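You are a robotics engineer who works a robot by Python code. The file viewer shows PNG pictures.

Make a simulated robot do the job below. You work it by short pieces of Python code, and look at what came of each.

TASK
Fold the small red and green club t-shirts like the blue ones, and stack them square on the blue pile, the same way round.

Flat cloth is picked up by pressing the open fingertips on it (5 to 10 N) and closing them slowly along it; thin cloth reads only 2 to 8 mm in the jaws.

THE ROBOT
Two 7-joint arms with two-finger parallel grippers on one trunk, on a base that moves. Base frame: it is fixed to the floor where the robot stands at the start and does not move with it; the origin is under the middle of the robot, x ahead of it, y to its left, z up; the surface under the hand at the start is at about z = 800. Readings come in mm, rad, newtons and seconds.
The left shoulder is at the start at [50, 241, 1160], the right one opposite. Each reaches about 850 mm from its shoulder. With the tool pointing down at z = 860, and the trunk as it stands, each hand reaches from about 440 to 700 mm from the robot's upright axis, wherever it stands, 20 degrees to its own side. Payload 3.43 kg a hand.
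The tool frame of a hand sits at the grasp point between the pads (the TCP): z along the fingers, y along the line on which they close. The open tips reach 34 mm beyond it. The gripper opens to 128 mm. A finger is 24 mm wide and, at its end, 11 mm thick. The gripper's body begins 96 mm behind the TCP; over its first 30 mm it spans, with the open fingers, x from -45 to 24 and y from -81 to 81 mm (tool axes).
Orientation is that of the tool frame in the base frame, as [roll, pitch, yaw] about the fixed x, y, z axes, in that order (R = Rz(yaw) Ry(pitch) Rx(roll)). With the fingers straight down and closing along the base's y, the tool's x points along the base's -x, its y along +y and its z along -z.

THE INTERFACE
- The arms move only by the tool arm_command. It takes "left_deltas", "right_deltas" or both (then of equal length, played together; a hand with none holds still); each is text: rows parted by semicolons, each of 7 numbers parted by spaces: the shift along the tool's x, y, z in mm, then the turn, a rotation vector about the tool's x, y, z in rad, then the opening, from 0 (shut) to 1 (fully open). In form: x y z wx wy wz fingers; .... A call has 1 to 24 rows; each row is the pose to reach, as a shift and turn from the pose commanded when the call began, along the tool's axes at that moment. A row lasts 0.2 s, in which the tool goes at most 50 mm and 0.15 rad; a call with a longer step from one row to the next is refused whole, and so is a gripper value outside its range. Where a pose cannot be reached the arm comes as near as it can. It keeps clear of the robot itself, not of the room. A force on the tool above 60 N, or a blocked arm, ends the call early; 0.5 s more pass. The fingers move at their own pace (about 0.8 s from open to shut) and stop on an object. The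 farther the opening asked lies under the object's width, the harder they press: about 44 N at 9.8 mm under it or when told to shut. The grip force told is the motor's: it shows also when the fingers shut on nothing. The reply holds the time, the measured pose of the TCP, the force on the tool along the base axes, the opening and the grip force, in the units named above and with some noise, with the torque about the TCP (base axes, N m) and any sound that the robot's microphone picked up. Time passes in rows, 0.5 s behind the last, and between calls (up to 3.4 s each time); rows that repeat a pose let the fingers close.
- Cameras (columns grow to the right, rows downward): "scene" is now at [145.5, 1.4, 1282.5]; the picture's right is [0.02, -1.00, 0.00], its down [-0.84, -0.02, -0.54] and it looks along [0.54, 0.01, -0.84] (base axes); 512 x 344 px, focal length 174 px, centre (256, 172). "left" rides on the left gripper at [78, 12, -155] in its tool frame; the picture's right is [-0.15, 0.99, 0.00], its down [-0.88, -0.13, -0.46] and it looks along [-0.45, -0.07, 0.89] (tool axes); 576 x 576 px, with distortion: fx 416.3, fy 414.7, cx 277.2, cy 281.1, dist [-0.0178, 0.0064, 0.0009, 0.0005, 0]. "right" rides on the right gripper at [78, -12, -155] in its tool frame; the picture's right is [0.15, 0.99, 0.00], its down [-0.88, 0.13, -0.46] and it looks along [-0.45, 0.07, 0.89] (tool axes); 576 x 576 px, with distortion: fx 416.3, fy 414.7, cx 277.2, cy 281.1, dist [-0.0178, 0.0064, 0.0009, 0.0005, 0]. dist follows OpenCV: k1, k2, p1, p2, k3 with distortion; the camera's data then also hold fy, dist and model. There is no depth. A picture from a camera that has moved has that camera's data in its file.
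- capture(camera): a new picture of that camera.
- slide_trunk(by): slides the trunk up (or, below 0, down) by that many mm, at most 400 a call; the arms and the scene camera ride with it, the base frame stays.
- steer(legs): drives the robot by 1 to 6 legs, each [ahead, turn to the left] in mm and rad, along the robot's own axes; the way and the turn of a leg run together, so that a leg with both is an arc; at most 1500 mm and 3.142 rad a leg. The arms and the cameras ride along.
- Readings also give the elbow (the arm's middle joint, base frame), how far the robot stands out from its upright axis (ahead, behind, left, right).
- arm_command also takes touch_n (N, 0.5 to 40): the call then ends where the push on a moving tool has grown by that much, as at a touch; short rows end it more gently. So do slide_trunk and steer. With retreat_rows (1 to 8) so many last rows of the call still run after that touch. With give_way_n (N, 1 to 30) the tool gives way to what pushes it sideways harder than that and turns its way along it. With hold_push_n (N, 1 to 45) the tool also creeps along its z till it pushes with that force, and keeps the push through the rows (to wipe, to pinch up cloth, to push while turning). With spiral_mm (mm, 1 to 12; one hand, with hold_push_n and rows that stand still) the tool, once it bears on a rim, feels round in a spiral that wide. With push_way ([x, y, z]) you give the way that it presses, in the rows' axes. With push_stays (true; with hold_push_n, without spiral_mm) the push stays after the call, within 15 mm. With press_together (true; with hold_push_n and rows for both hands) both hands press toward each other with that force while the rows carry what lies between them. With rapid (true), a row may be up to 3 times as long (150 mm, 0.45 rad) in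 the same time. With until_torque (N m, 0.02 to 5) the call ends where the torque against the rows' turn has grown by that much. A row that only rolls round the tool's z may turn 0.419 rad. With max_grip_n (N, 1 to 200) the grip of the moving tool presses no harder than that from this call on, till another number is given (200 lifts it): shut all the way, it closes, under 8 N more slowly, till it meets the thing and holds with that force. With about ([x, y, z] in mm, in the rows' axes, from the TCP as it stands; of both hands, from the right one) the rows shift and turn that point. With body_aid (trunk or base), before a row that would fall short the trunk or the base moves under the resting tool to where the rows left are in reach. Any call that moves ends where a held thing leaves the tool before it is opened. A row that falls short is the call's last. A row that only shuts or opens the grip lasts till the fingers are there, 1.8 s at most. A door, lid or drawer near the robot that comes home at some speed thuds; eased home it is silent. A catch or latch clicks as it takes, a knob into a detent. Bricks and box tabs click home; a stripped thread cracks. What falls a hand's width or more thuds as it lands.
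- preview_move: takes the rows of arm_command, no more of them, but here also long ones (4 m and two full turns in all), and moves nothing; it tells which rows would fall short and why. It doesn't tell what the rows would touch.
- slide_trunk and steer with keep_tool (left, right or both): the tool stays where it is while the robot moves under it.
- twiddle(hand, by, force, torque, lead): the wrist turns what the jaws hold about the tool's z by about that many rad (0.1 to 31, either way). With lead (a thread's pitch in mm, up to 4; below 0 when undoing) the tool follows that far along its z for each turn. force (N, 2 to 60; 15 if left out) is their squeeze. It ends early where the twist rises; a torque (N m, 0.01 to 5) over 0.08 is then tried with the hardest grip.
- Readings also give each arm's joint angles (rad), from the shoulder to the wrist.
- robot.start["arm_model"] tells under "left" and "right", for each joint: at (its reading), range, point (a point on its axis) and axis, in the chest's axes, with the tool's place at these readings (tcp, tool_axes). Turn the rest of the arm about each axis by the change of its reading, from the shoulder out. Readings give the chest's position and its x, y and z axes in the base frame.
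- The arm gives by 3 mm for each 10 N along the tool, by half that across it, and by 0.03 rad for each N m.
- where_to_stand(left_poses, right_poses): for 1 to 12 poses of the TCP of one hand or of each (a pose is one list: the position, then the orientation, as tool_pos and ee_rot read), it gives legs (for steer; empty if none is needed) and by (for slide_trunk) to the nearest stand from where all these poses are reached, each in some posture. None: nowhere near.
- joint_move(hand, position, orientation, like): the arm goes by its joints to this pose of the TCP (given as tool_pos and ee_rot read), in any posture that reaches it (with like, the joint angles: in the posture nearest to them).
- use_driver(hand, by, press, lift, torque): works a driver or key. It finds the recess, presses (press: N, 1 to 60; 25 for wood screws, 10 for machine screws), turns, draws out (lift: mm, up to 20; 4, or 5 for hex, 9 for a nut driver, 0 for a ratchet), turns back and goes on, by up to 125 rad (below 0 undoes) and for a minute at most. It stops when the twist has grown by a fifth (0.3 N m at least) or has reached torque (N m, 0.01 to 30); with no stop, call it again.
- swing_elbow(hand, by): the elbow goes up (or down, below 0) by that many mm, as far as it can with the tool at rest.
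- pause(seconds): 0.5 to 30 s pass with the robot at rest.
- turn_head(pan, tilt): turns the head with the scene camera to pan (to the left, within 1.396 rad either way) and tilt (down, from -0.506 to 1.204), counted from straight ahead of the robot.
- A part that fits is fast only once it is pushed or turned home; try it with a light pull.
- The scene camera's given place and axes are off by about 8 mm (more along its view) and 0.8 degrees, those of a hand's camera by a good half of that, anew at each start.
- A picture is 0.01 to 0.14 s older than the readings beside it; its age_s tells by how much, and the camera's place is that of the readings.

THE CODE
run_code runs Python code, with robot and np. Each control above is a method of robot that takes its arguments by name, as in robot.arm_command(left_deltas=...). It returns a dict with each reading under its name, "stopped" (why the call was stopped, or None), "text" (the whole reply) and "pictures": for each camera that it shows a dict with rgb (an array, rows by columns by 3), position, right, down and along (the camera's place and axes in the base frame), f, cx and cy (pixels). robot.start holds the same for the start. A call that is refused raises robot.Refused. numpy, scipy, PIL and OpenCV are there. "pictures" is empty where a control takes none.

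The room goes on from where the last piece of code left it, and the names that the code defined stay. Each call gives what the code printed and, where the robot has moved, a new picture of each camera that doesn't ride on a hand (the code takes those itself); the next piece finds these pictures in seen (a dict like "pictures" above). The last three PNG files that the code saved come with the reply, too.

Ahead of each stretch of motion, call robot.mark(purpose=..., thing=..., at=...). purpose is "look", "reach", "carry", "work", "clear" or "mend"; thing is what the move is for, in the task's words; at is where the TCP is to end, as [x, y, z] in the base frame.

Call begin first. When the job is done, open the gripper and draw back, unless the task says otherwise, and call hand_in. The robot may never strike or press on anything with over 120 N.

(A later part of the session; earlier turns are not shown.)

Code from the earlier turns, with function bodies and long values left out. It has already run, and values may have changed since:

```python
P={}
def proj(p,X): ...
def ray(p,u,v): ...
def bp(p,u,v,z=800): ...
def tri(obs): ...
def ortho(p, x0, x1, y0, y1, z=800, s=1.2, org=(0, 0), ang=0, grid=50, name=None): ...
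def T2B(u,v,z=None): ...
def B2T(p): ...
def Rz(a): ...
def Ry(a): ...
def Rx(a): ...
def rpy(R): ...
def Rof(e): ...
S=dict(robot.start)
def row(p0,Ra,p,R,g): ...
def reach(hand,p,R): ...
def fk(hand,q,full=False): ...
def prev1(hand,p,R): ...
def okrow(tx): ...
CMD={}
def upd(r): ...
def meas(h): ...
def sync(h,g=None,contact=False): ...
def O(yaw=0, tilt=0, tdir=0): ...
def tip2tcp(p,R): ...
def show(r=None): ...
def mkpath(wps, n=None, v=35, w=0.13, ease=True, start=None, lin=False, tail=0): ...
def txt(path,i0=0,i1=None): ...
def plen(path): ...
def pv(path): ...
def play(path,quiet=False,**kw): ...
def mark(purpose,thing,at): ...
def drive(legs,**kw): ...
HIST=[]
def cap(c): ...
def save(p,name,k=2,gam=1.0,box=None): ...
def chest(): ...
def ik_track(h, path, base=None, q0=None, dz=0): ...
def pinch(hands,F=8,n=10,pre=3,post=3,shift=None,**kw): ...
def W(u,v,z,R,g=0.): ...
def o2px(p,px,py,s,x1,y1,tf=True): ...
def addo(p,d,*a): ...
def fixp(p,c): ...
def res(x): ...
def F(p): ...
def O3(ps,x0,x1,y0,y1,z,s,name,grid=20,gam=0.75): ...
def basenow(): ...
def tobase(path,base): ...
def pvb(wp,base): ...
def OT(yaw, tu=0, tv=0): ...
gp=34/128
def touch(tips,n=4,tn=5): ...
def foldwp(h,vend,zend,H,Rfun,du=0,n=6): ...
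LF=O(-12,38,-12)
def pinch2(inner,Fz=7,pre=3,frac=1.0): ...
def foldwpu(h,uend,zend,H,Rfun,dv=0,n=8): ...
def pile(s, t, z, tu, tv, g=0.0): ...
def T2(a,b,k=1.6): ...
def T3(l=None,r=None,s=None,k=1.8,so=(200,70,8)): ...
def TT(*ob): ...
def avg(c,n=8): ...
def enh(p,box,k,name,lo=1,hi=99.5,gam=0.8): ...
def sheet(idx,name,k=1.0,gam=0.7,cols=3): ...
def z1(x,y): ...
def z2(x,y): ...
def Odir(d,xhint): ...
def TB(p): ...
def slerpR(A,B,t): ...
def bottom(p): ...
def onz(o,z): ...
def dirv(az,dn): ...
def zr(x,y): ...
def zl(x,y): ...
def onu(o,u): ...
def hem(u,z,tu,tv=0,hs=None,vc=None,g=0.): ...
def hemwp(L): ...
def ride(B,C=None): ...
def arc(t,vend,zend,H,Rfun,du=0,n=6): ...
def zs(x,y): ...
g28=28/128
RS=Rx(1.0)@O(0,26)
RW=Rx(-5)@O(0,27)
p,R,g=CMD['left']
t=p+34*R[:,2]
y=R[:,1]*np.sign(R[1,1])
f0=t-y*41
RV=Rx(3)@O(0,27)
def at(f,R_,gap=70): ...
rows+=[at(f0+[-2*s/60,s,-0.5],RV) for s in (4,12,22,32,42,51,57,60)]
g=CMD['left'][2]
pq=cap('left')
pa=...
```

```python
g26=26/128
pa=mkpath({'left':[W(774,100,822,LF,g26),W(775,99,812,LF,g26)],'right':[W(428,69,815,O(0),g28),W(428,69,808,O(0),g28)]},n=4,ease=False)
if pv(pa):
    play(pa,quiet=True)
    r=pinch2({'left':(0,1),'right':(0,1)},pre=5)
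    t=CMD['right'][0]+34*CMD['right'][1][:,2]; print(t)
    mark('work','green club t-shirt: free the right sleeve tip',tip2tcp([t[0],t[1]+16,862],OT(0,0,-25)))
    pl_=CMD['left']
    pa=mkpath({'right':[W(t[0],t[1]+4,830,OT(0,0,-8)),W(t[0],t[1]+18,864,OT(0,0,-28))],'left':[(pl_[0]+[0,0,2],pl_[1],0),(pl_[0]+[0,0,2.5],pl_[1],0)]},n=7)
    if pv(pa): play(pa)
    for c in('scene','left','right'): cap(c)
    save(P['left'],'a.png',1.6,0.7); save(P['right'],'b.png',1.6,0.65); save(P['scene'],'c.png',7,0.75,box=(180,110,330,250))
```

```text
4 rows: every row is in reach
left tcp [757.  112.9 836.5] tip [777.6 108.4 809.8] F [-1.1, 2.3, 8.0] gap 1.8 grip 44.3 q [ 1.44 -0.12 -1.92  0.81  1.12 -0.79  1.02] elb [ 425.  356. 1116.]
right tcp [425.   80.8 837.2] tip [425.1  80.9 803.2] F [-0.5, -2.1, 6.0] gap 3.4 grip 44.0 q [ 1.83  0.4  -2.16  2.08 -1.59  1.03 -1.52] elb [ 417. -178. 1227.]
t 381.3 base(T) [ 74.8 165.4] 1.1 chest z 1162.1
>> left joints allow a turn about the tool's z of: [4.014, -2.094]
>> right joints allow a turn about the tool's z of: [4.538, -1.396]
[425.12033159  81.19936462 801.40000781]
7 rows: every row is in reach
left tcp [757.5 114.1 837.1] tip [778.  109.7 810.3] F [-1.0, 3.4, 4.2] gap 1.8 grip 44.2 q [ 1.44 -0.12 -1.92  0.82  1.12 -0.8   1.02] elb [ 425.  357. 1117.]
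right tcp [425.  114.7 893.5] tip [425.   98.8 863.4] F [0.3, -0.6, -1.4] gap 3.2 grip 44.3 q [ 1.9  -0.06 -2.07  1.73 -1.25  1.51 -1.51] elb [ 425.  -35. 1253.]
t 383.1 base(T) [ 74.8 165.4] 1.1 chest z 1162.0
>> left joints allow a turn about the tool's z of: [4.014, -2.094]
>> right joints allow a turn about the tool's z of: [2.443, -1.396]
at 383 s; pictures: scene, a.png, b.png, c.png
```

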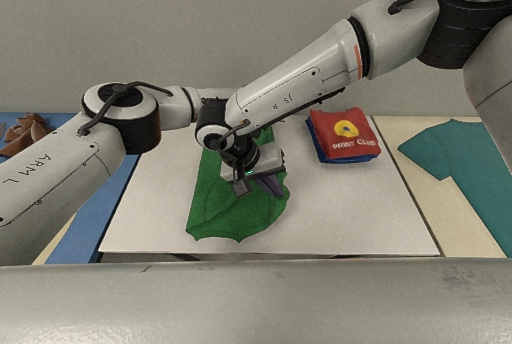

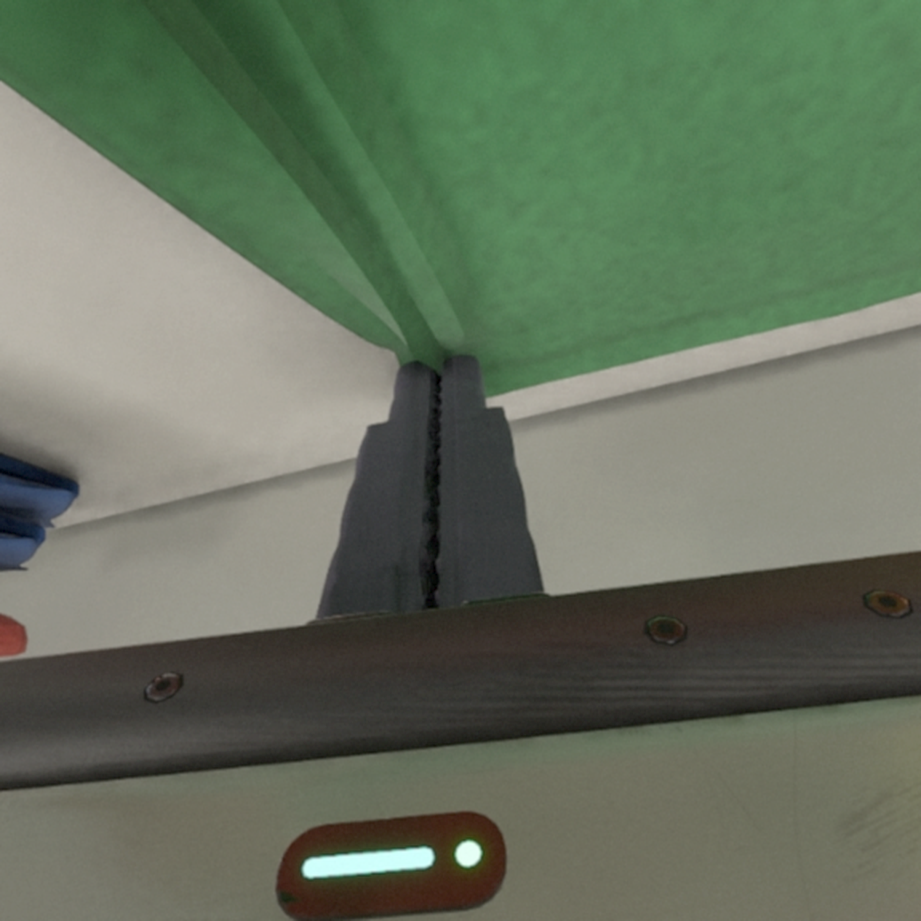

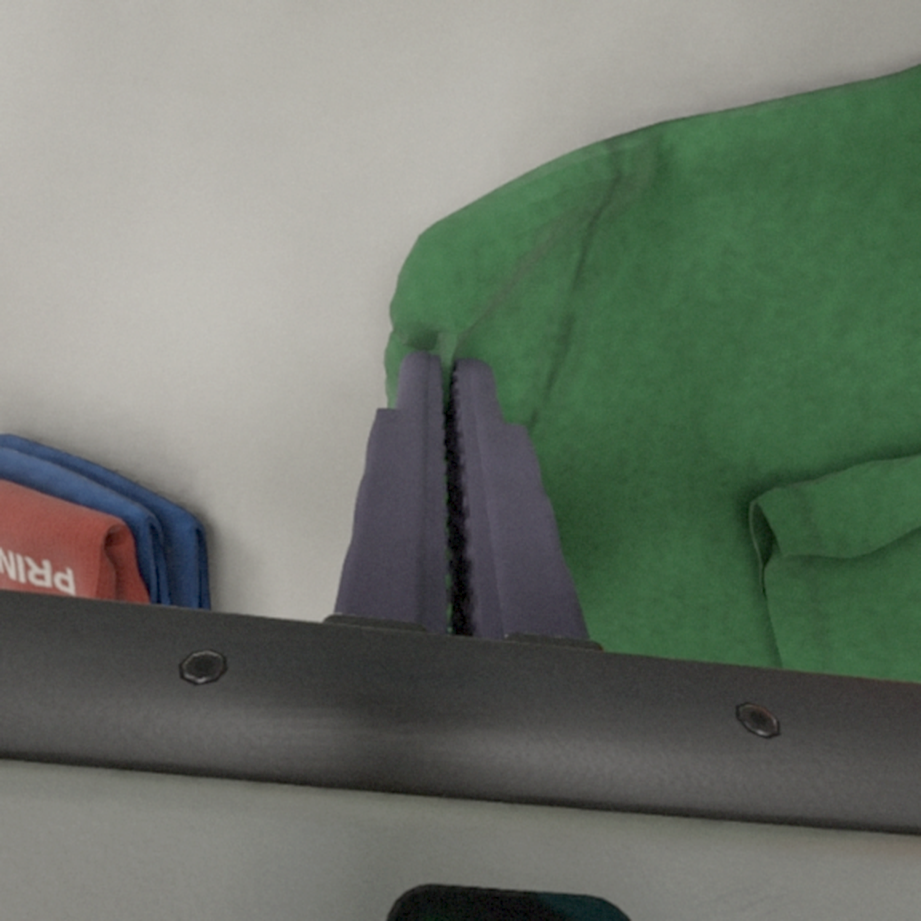

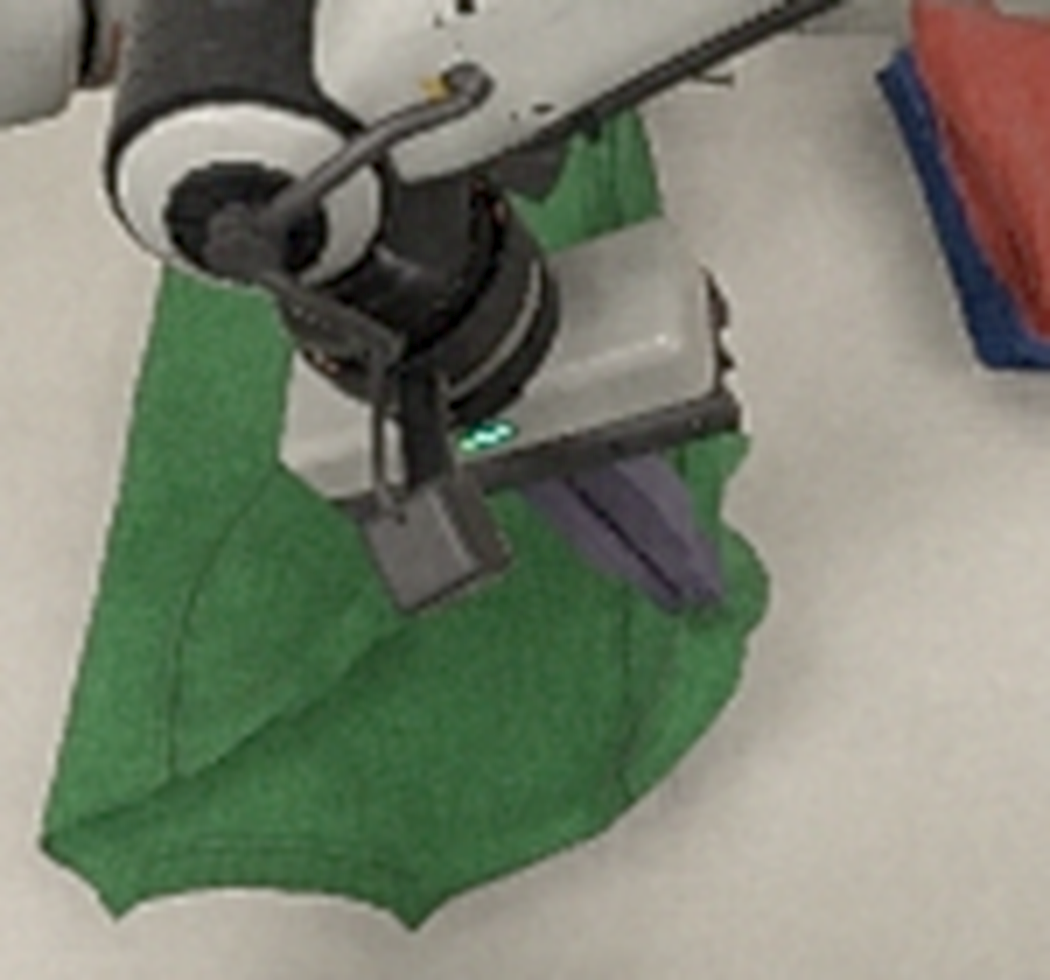

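```python
Rt=OT(0,0,-28)
pa=mkpath({'right':[W(425,112,886,Rt),W(425,120,868,Rt),W(425,134,845,OT(0,0,-22)),W(425,138,822,OT(0,0,-12))]},v=13)
if pv(pa):
    play(pa)
    for c in('scene','right'): cap(c)
    save(P['right'],'b.png',1.6,0.65); save(P['scene'],'c.png',7,0.75,box=(180,110,330,250))
```

```text
9 rows: every row is in reach
left tcp [757.6 114.3 837. ] tip [778.1 109.9 810.2] F [-0.9, 3.2, 4.0] gap 1.8 grip 44.4 q [ 1.44 -0.12 -1.92  0.82  1.12 -0.8   1.02] elb [ 425.  357. 1117.]
right tcp [424.3 144.9 853.6] tip [424.  137.7 820.4] F [0.1, 0.0, -0.1] gap 3.2 grip 43.7 q [ 1.83  0.04 -2.08  1.81 -1.37  1.25 -1.48] elb [ 433.  -66. 1233.]
t 385.4 base(T) [ 74.8 165.4] 1.1 chest z 1161.8
>> right joints allow a turn about the tool's z of: [4.014, -1.396]
at 385 s; pictures: scene, b.png, c.png
```

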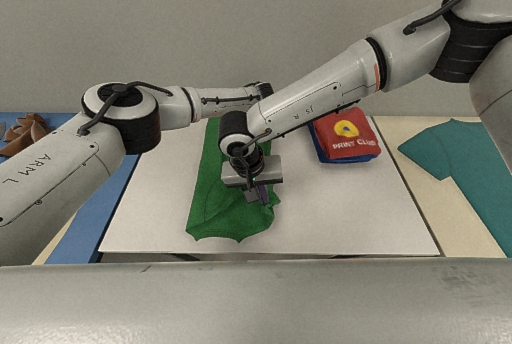

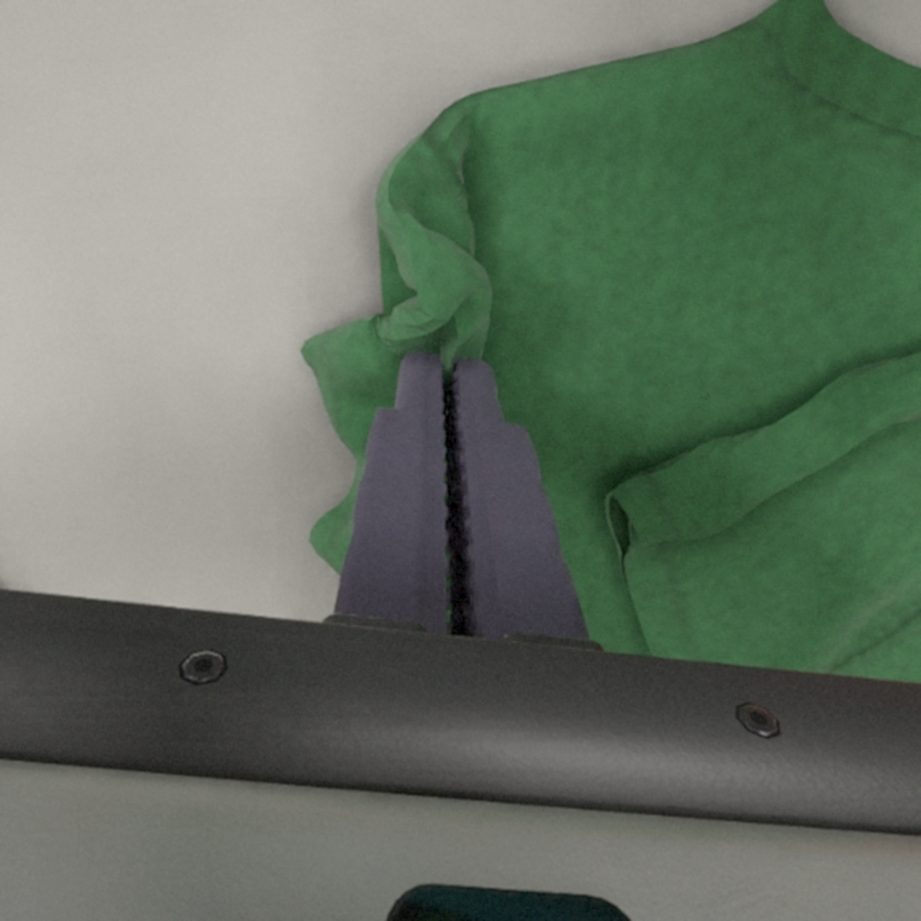

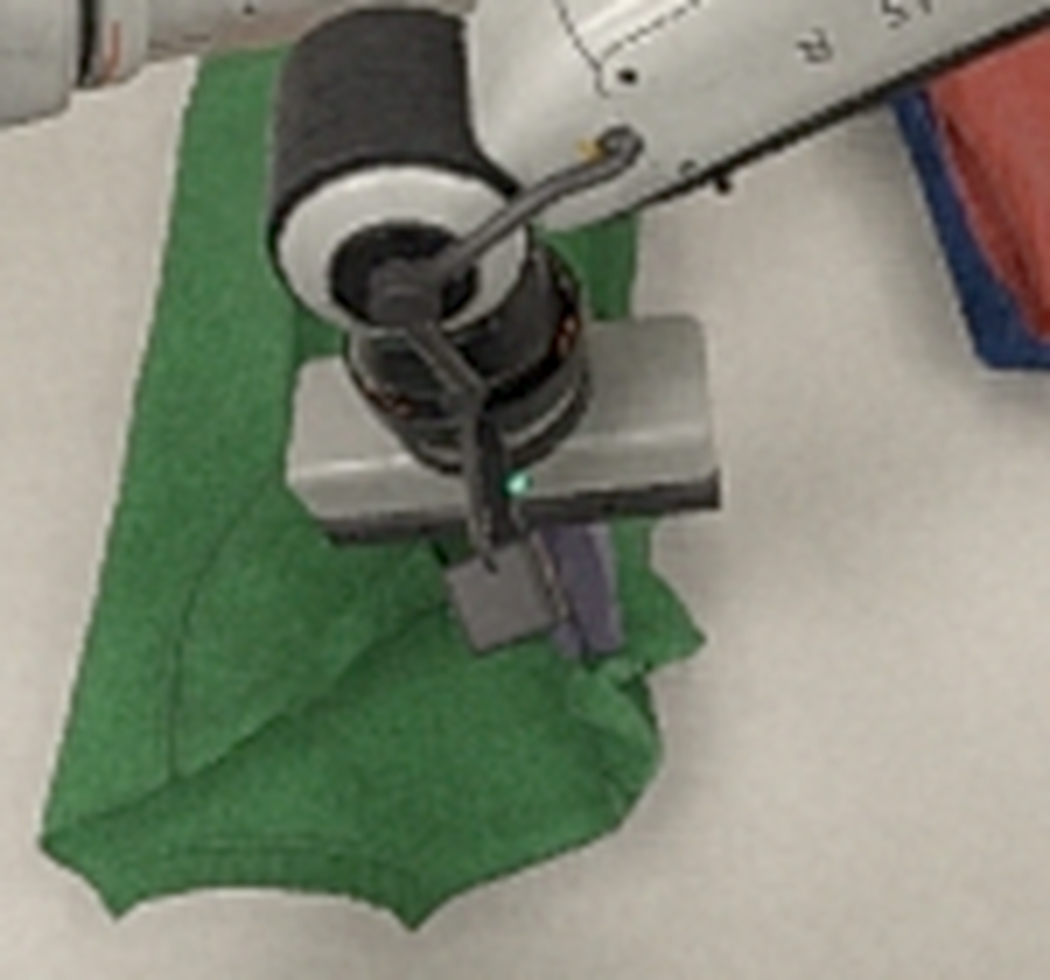

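```python
pa=mkpath({'right':[W(425,110,817,OT(0,0,-12)),W(425,84,812,OT(0,0,-8))]},n=6)
pa['right']+=[tuple(a) for a in [W(425,83,812,OT(0,0,-8),14/128),W(425,82,814,OT(0,0,-6),g26),W(425,81,817,OT(0,0,-5),g26),W(425,76,832,OT(0,0,-3),g26),W(426,60,846,O(0),g28),W(427,42,848,O(0),g28),W(428,36,845,O(0),g28)]]
if pv(pa):
    play(pa)
    for c in('scene','right'): cap(c)
    O3([P['right']],340,540,-40,160,804,4.5,'b.png',grid=20,gam=0.6); O3([P['scene']],280,840,-40,420,805,2,'c.png',grid=50,gam=0.75)
```

```text
13 rows: every row is in reach
left tcp [757.7 114.3 837. ] tip [778.2 110.  810.2] F [-1.9, 3.3, 4.0] gap 1.8 grip 43.6 q [ 1.44 -0.12 -1.92  0.82  1.12 -0.8   1.02] elb [ 425.  357. 1117.]
right tcp [428.1  36.  877.8] tip [427.9  36.  843.8] F [0.1, 1.6, -0.8] gap 26.2 grip 0.1 q [ 1.95  0.58 -2.16  2.16 -1.49  1.09 -1.66] elb [ 387. -228. 1251.]
t 388.3 base(T) [ 74.8 165.4] 1.1 chest z 1161.9
>> right joints allow a turn about the tool's z of: [4.712, -1.222]
at 388 s; pictures: scene, b.png, c.png
```

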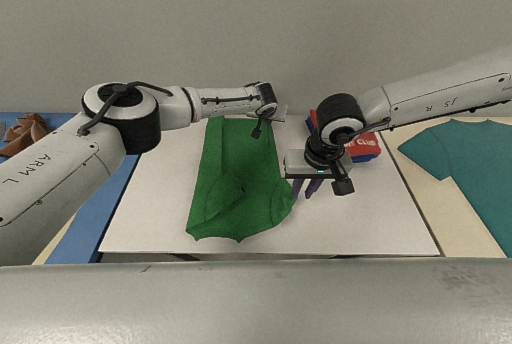

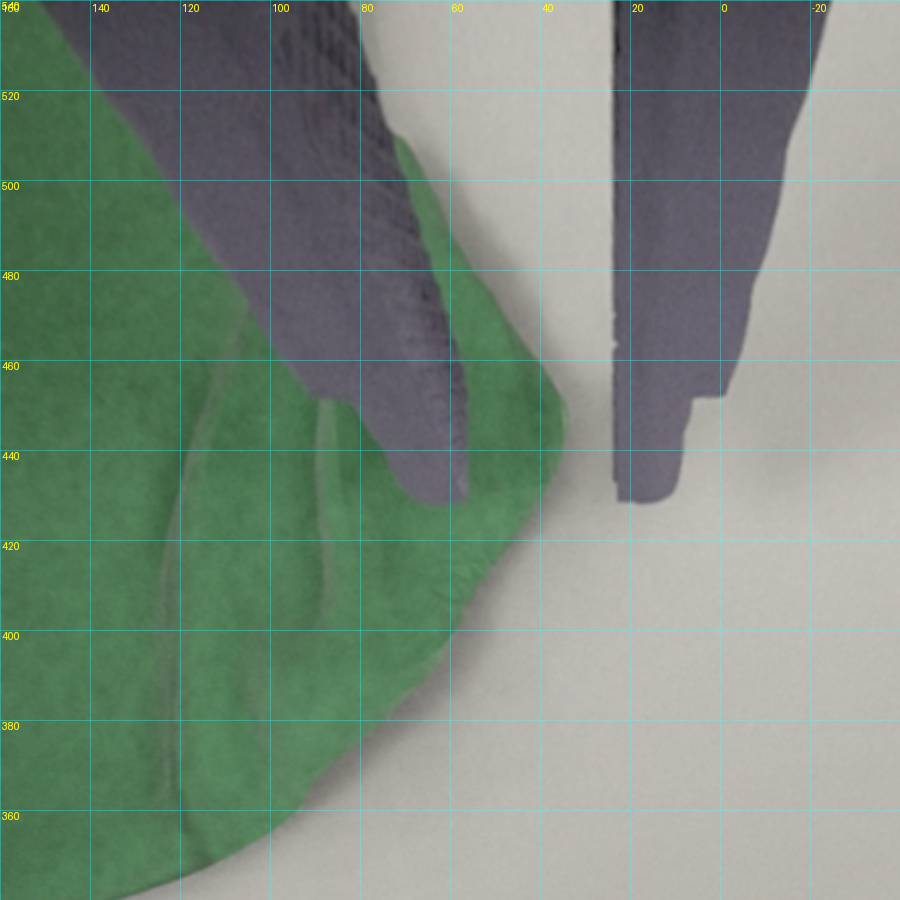

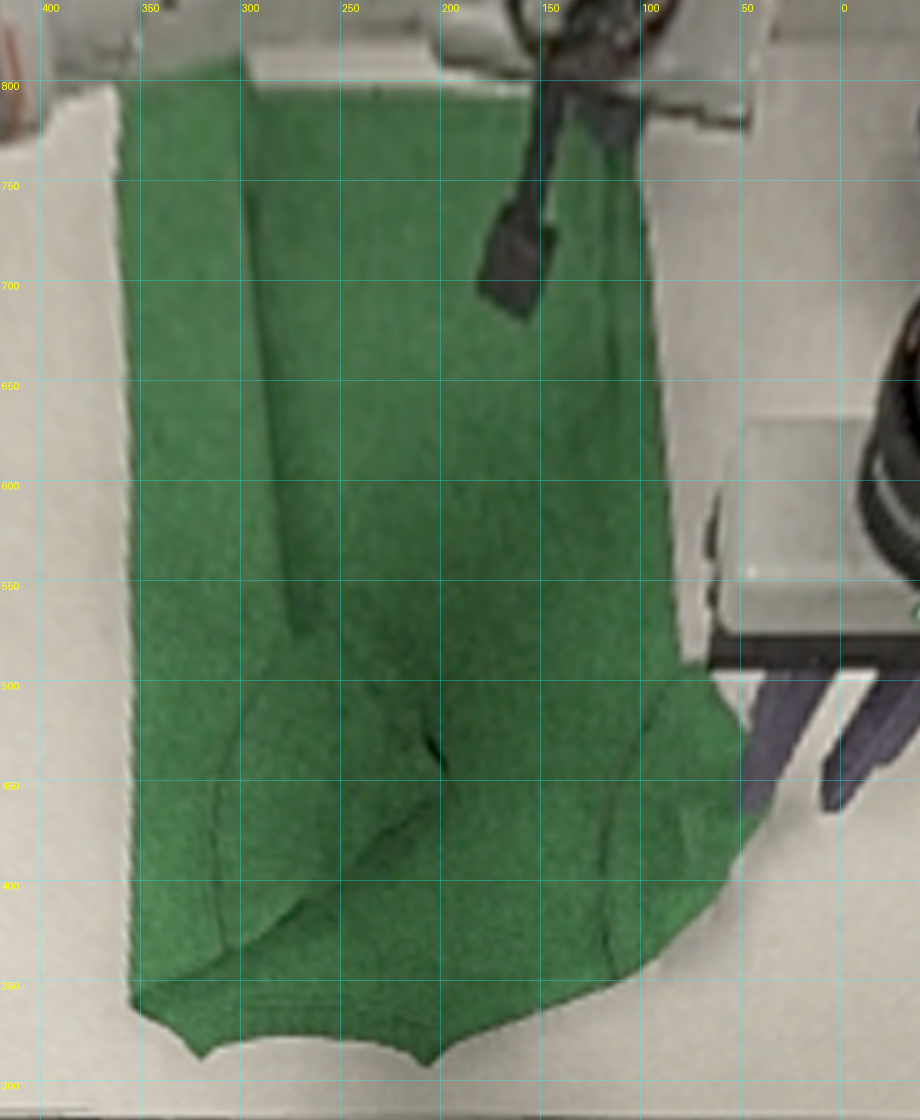

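```python
pr=avg('right',4); ps=avg('scene',8)
enh(pr,(240,60,480,340),4,'a.png',gam=1.2); enh(ps,(255,165,320,240),14,'b.png',gam=1.2)
```

```text
at 388 s; pictures: a.png, b.png
```

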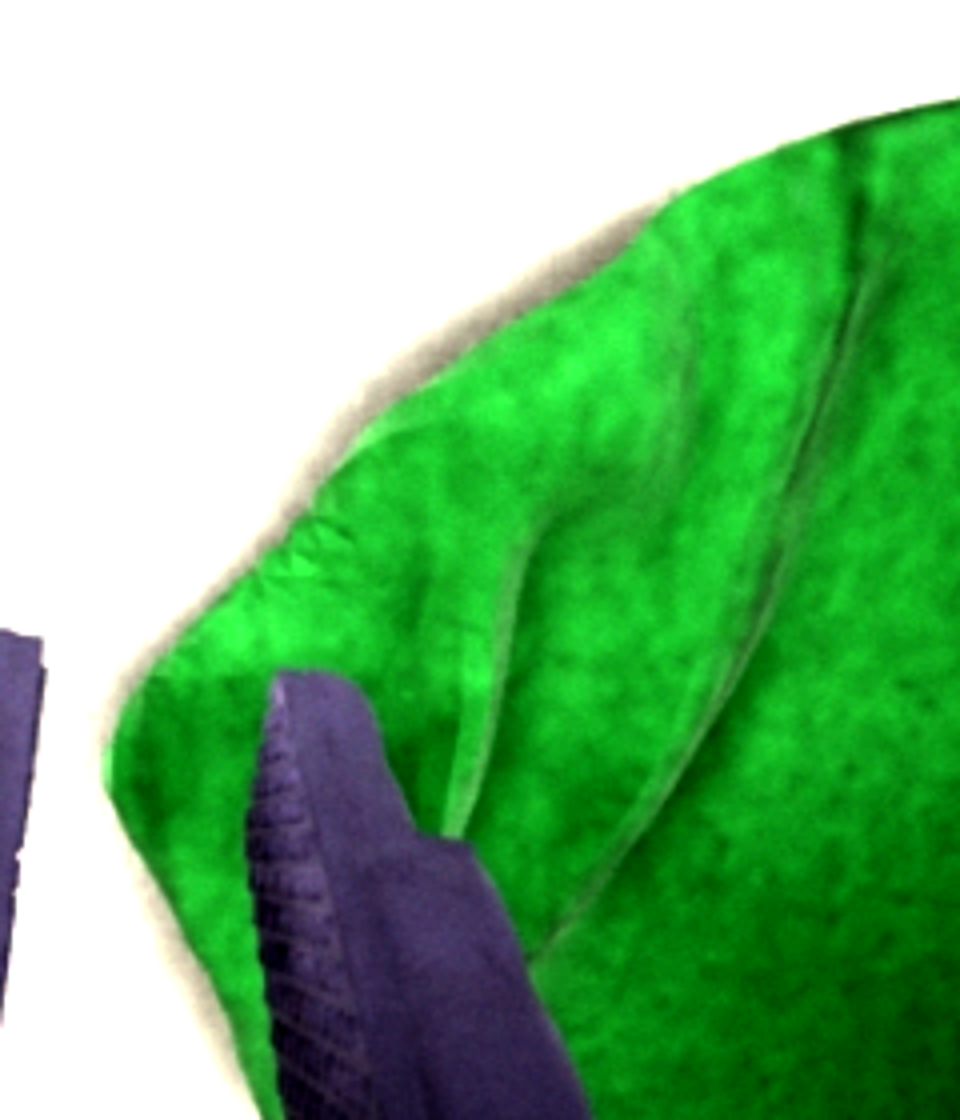

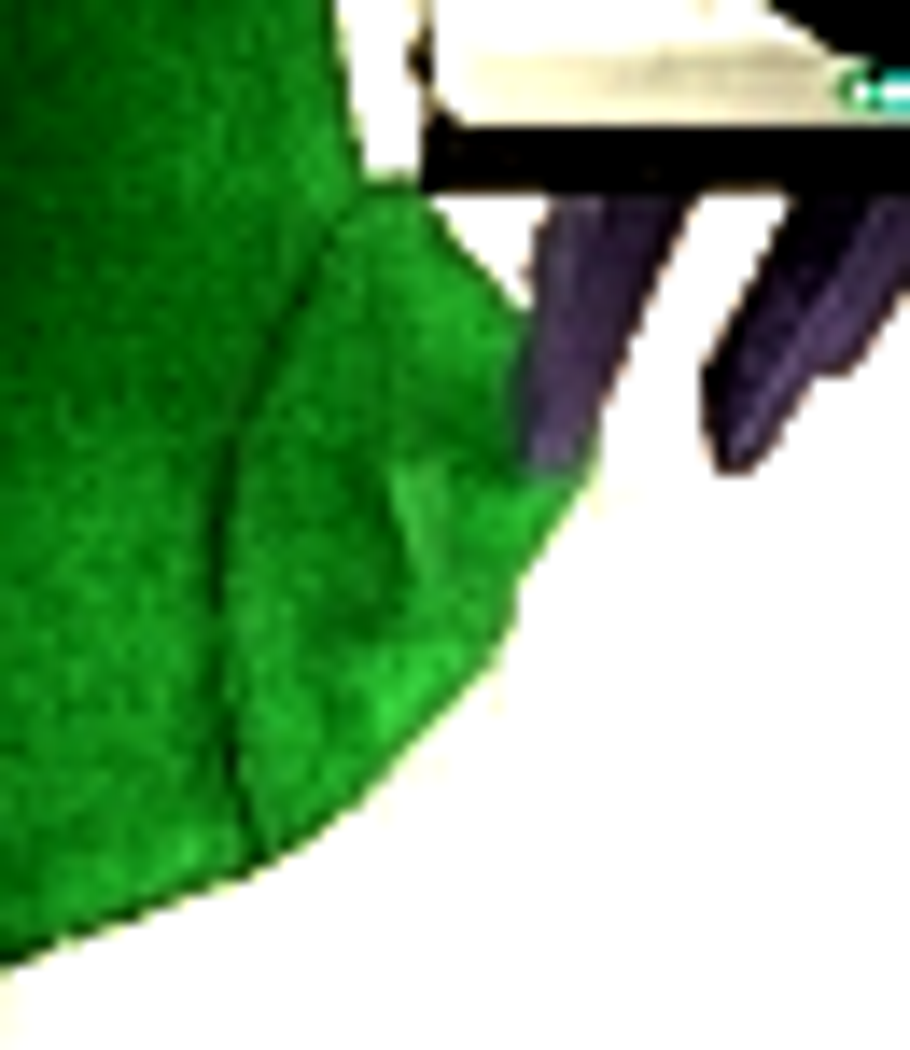

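```python
mark('reach','green club t-shirt, right cuff',tip2tcp([443,58,804],O(0)))
pa=mkpath({'right':[W(441,55,835,O(0),g28),W(443,57,820,O(0),g28),W(443,57,808,O(0),g28)]},n=5,ease=False)
play(pa,quiet=True)
r=pinch2({'right':(0,1)},pre=4)
gap=S['right_finger_gap']
if 1.2<gap<8:
    for tv in(-18,-10,0):
        wp={'right':foldwp('right',243,826,92,lambda f:OT(0,0,tv*f),du=-3),'left':foldwp('left',208,823,43,lambda f:Rx(-40*f)@LF,du=-2)}
        pa=mkpath(wp,n=18)
        if pv(pa): break
    else: pa=None
    print(tv)
    if pa:
        mark('work','green club t-shirt: fold the right side',wp['right'][-1][0])
        play(pa)
for c in('scene','left','right'): cap(c)
save(P['left'],'a.png',1.6,0.7); save(P['right'],'b.png',1.6,0.65); O3([P['scene']],280,840,60,420,805,2,'c.png',grid=50,gam=0.75)
```

```text
left tcp [757.4 114.1 837.1] tip [777.9 109.8 810.3] F [-1.4, 3.5, 4.0] gap 1.8 grip 43.9 q [ 1.44 -0.12 -1.92  0.82  1.12 -0.8   1.02] elb [ 425.  357. 1117.]
right tcp [442.4  68.5 837.9] tip [442.4  68.3 803.9] F [0.3, -2.4, 7.6] gap 3.2 grip 44.1 q [ 1.83  0.44 -2.16  2.03 -1.56  1.04 -1.61] elb [ 414. -189. 1225.]
t 392.6 base(T) [ 74.8 165.4] 1.1 chest z 1161.9
>> right joints allow a turn about the tool's z of: [4.538, -1.396]
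18 rows: every row is in reach
-18
left tcp [755.9 229.6 842. ] tip [776.4 209.2 824.1] F [-1.2, 3.2, 2.6] gap 1.8 grip 44.1 q [ 1.24  0.49 -1.65  1.17  1.67 -0.24  0.5 ] elb [ 385.  540. 1066.]
right tcp [440.7 253.6 858.8] tip [440.5 243.2 826.4] F [0.1, -0.2, -0.2] gap 3.0 grip 44.6 q [ 1.57 -0.28 -1.83  1.27 -1.48  1.63 -1.57] elb [ 421.   34. 1157.]
t 397.9 base(T) [ 74.8 165.4] 1.1 chest z 1160.6
>> left joints allow a turn about the tool's z of: [3.491, -3.316]
>> right joints allow a turn about the tool's z of: [2.618, -1.396]
at 398 s; pictures: scene, a.png, b.png, c.png
```

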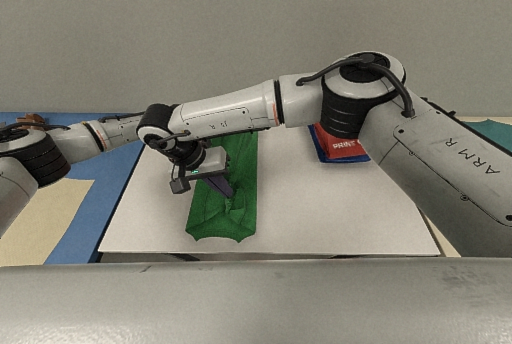

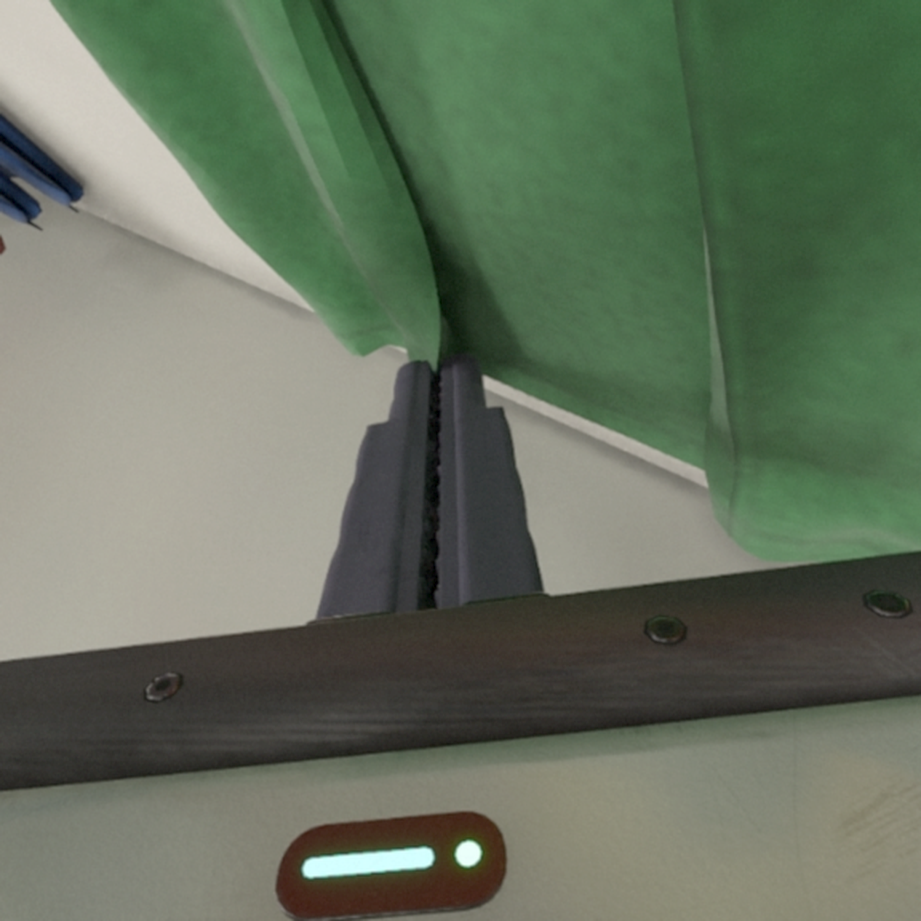

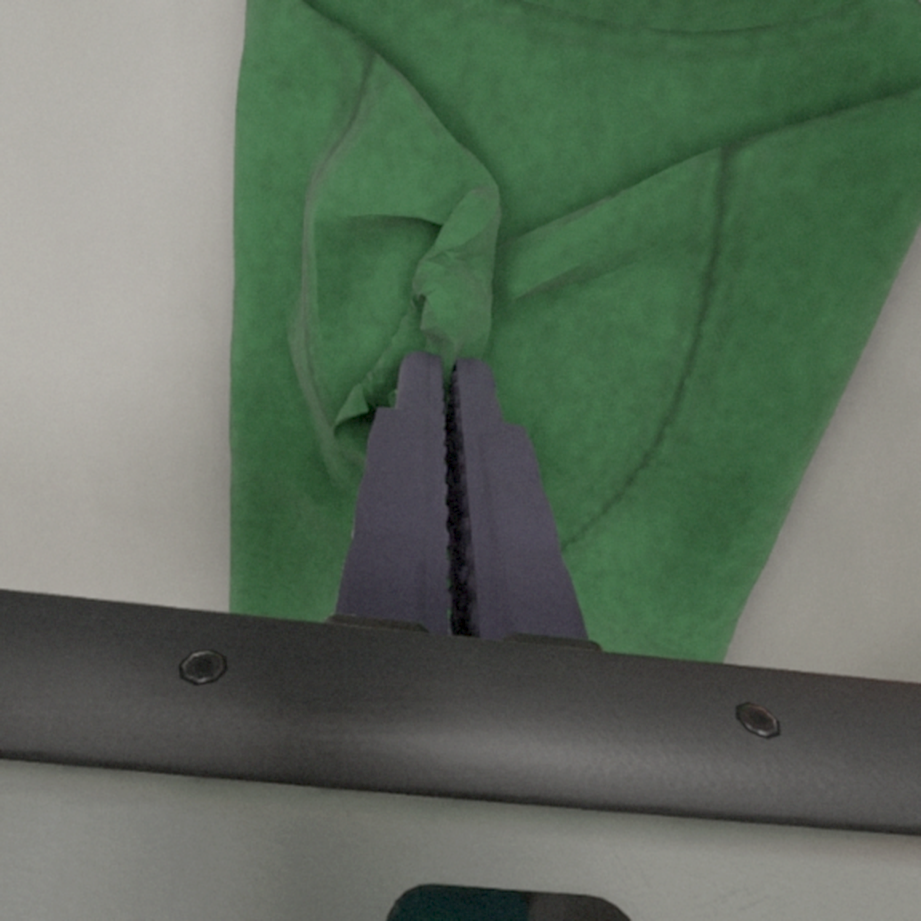

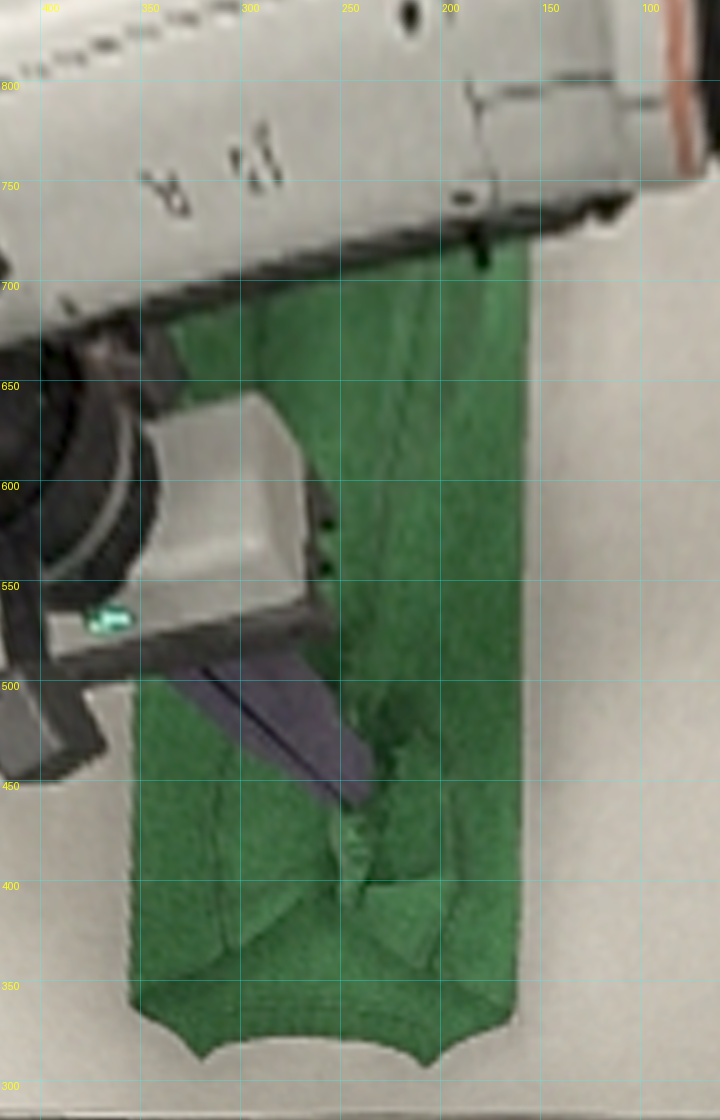

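```python
RL=CMD['left'][1]; RR=CMD['right'][1]; go=24/128
a={'right':[W(440,245,826,RR),W(440,247,826,RR),W(440,248,825,RR),W(440,248,825,RR,14/128),W(440,249,827,OT(0,0,-14),g26),W(440,251,827,OT(0,0,-10),g26),W(440,260,825,OT(0,0,-4),g26),W(440,272,824,OT(0,0,2),g26),W(440,285,824,OT(0,0,6),g26),W(440,298,828,OT(0,0,8),g26),W(438,306,845,OT(0,0,8),g26)],
   'left':[W(776,213,823,RL),W(776,220,823,RL),W(776,225,822,RL),W(776,225,823,RL,14/128),W(776,226,826,RL,go),W(776,228,828,RL,go),W(776,232,830,RL,go),W(775,240,835,RL,go),W(770,252,846,RL,go),W(760,268,862,Rx(5)@RL,go),W(745,285,878,Rx(10)@RL,go)]}
a={h:[tuple(x) for x in a[h]] for h in a}
b=mkpath({'right':[W(425,270,900,OT(-20,0,8),0.3),W(400,175,940,OT(-55,0,12),0.35)],
          'left':[W(690,330,915,O(-25,24,-30),0.35),W(590,375,950,OT(-40,8,-12),0.4)]},start={h:a[h][-1] for h in a},v=36)
pa={h:a[h]+b[h] for h in a}
if pv(pa):
    mark('clear','green club t-shirt',pa['left'][-1][0])
    play(pa)
    for c in('scene','left','right'): cap(c)
    O3([P['scene']],280,840,60,420,805,2,'a.png',grid=50,gam=0.75)
    O3([P['left']],440,840,100,440,807,2.5,'b.png',grid=20,gam=0.7);O3([P['right']],280,600,100,420,807,3,'c.png',grid=20,gam=0.6)
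```

```text
23 rows: every row is in reach
left tcp [584.5 381.7 985.8] tip [589.1 374.8 952.8] F [-2.6, -0.1, 2.2] gap 49.8 grip 0.1 q [ 1.88  0.84 -1.83  1.69  1.82 -1.29  0.11] elb [ 328.  628. 1224.]
right tcp [401.9 167.4 973.6] tip [401.7 174.6 940.4] F [0.9, 0.9, -0.5] gap 45.0 grip 0.0 q [ 1.72  0.43 -1.57  2.11 -1.44  1.34 -0.48] elb [ 420. -182. 1206.]
t 403.4 base(T) [ 74.8 165.4] 1.1 chest z 1162.3
>> left joints allow a turn about the tool's z of: [3.142, -2.967]
>> right joints allow a turn about the tool's z of: [4.712, -2.443]
at 403 s; pictures: scene, a.png, b.png, c.png
```

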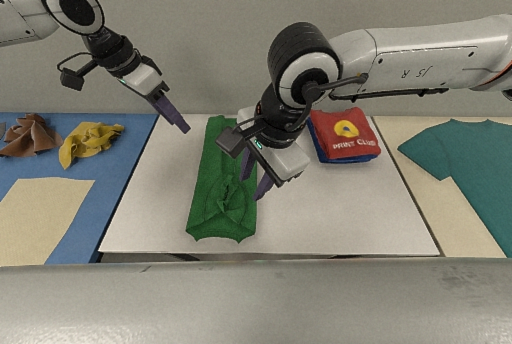

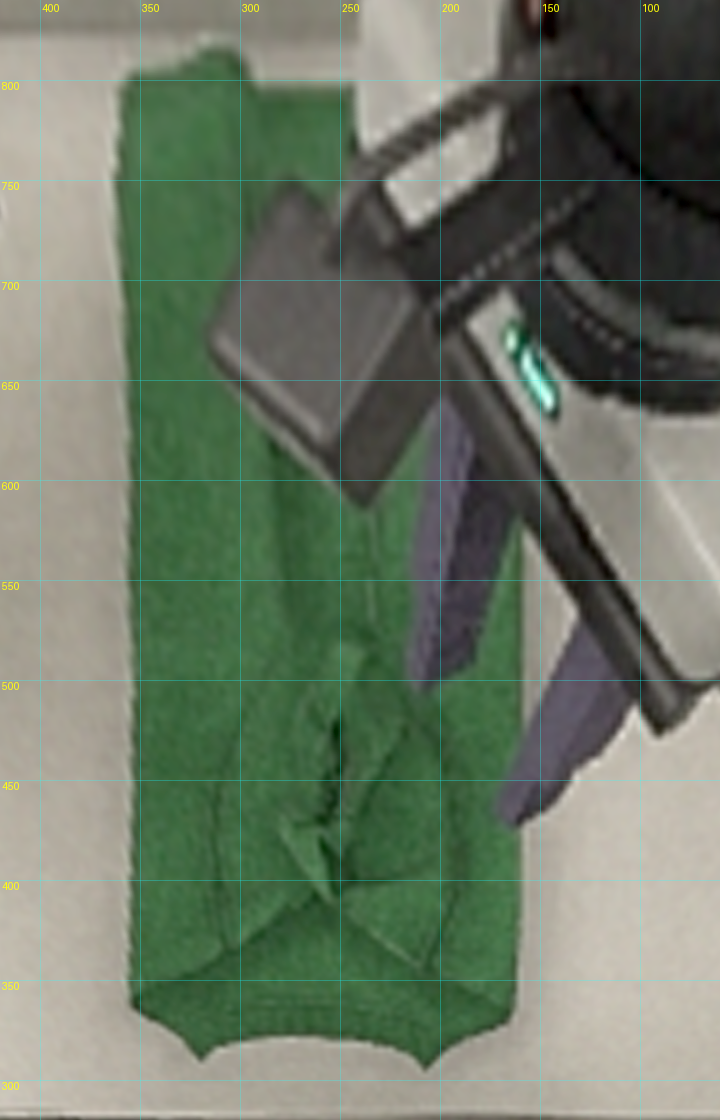

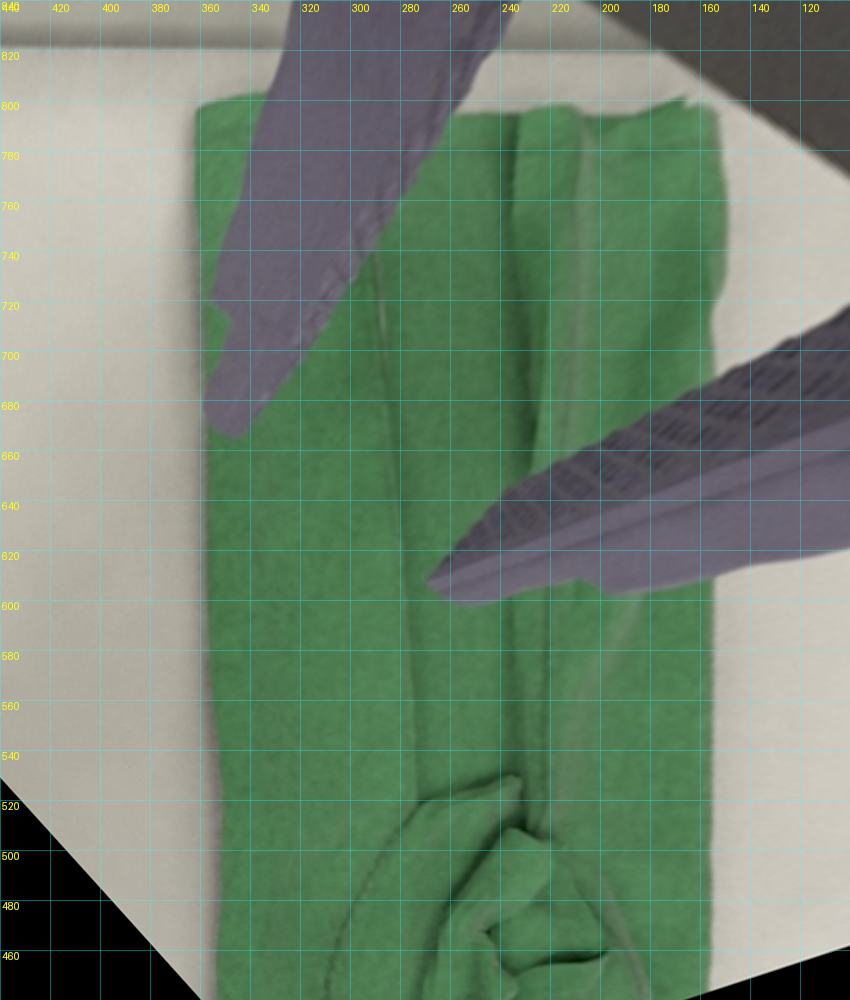

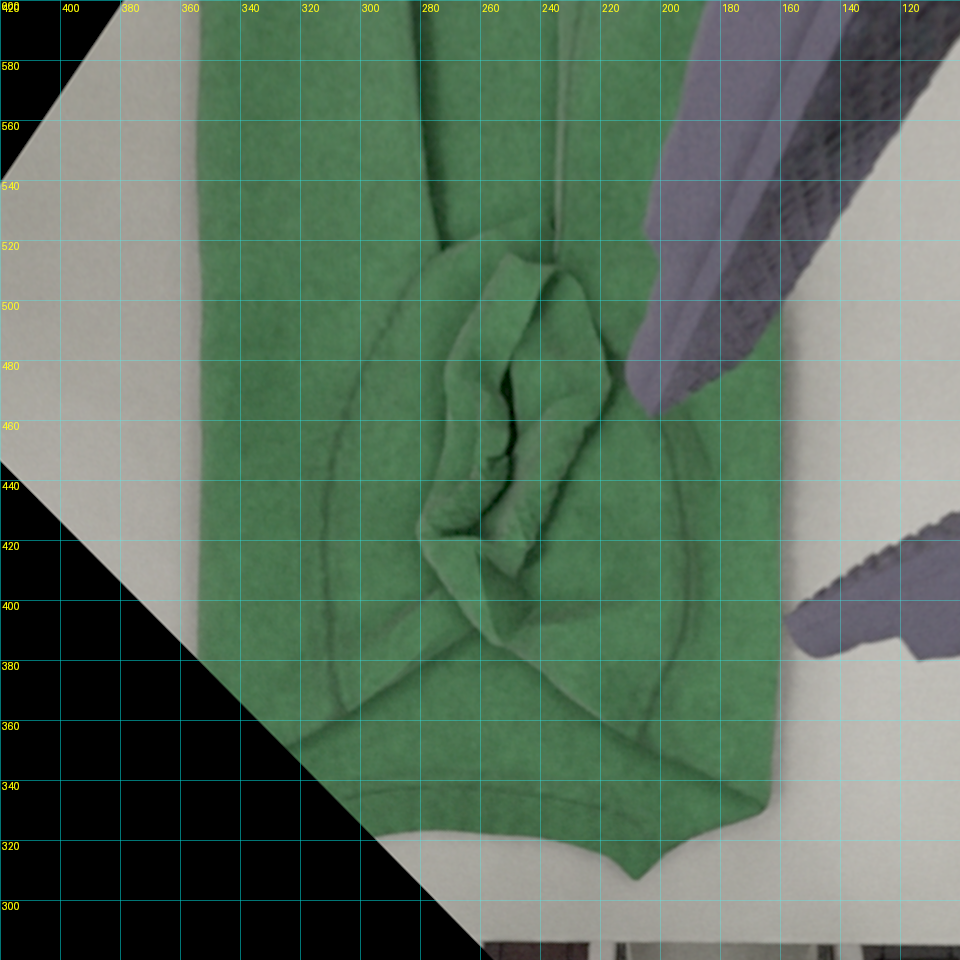

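```python
pr=avg('right',4); pl=avg('left',4); ps=avg('scene',6)
O3([pr,pl,ps],360,540,170,330,815,3.4,'a.png',grid=20,gam=0.7)
enh(pr,(120,60,420,360),3.6,'b.png',gam=1.2)
O3([HIST[68],HIST[74],HIST[77]],500,840,150,420,818,2,'c.png',grid=50,gam=0.85)
```

```text
at 403 s; pictures: a.png, b.png, c.png
```

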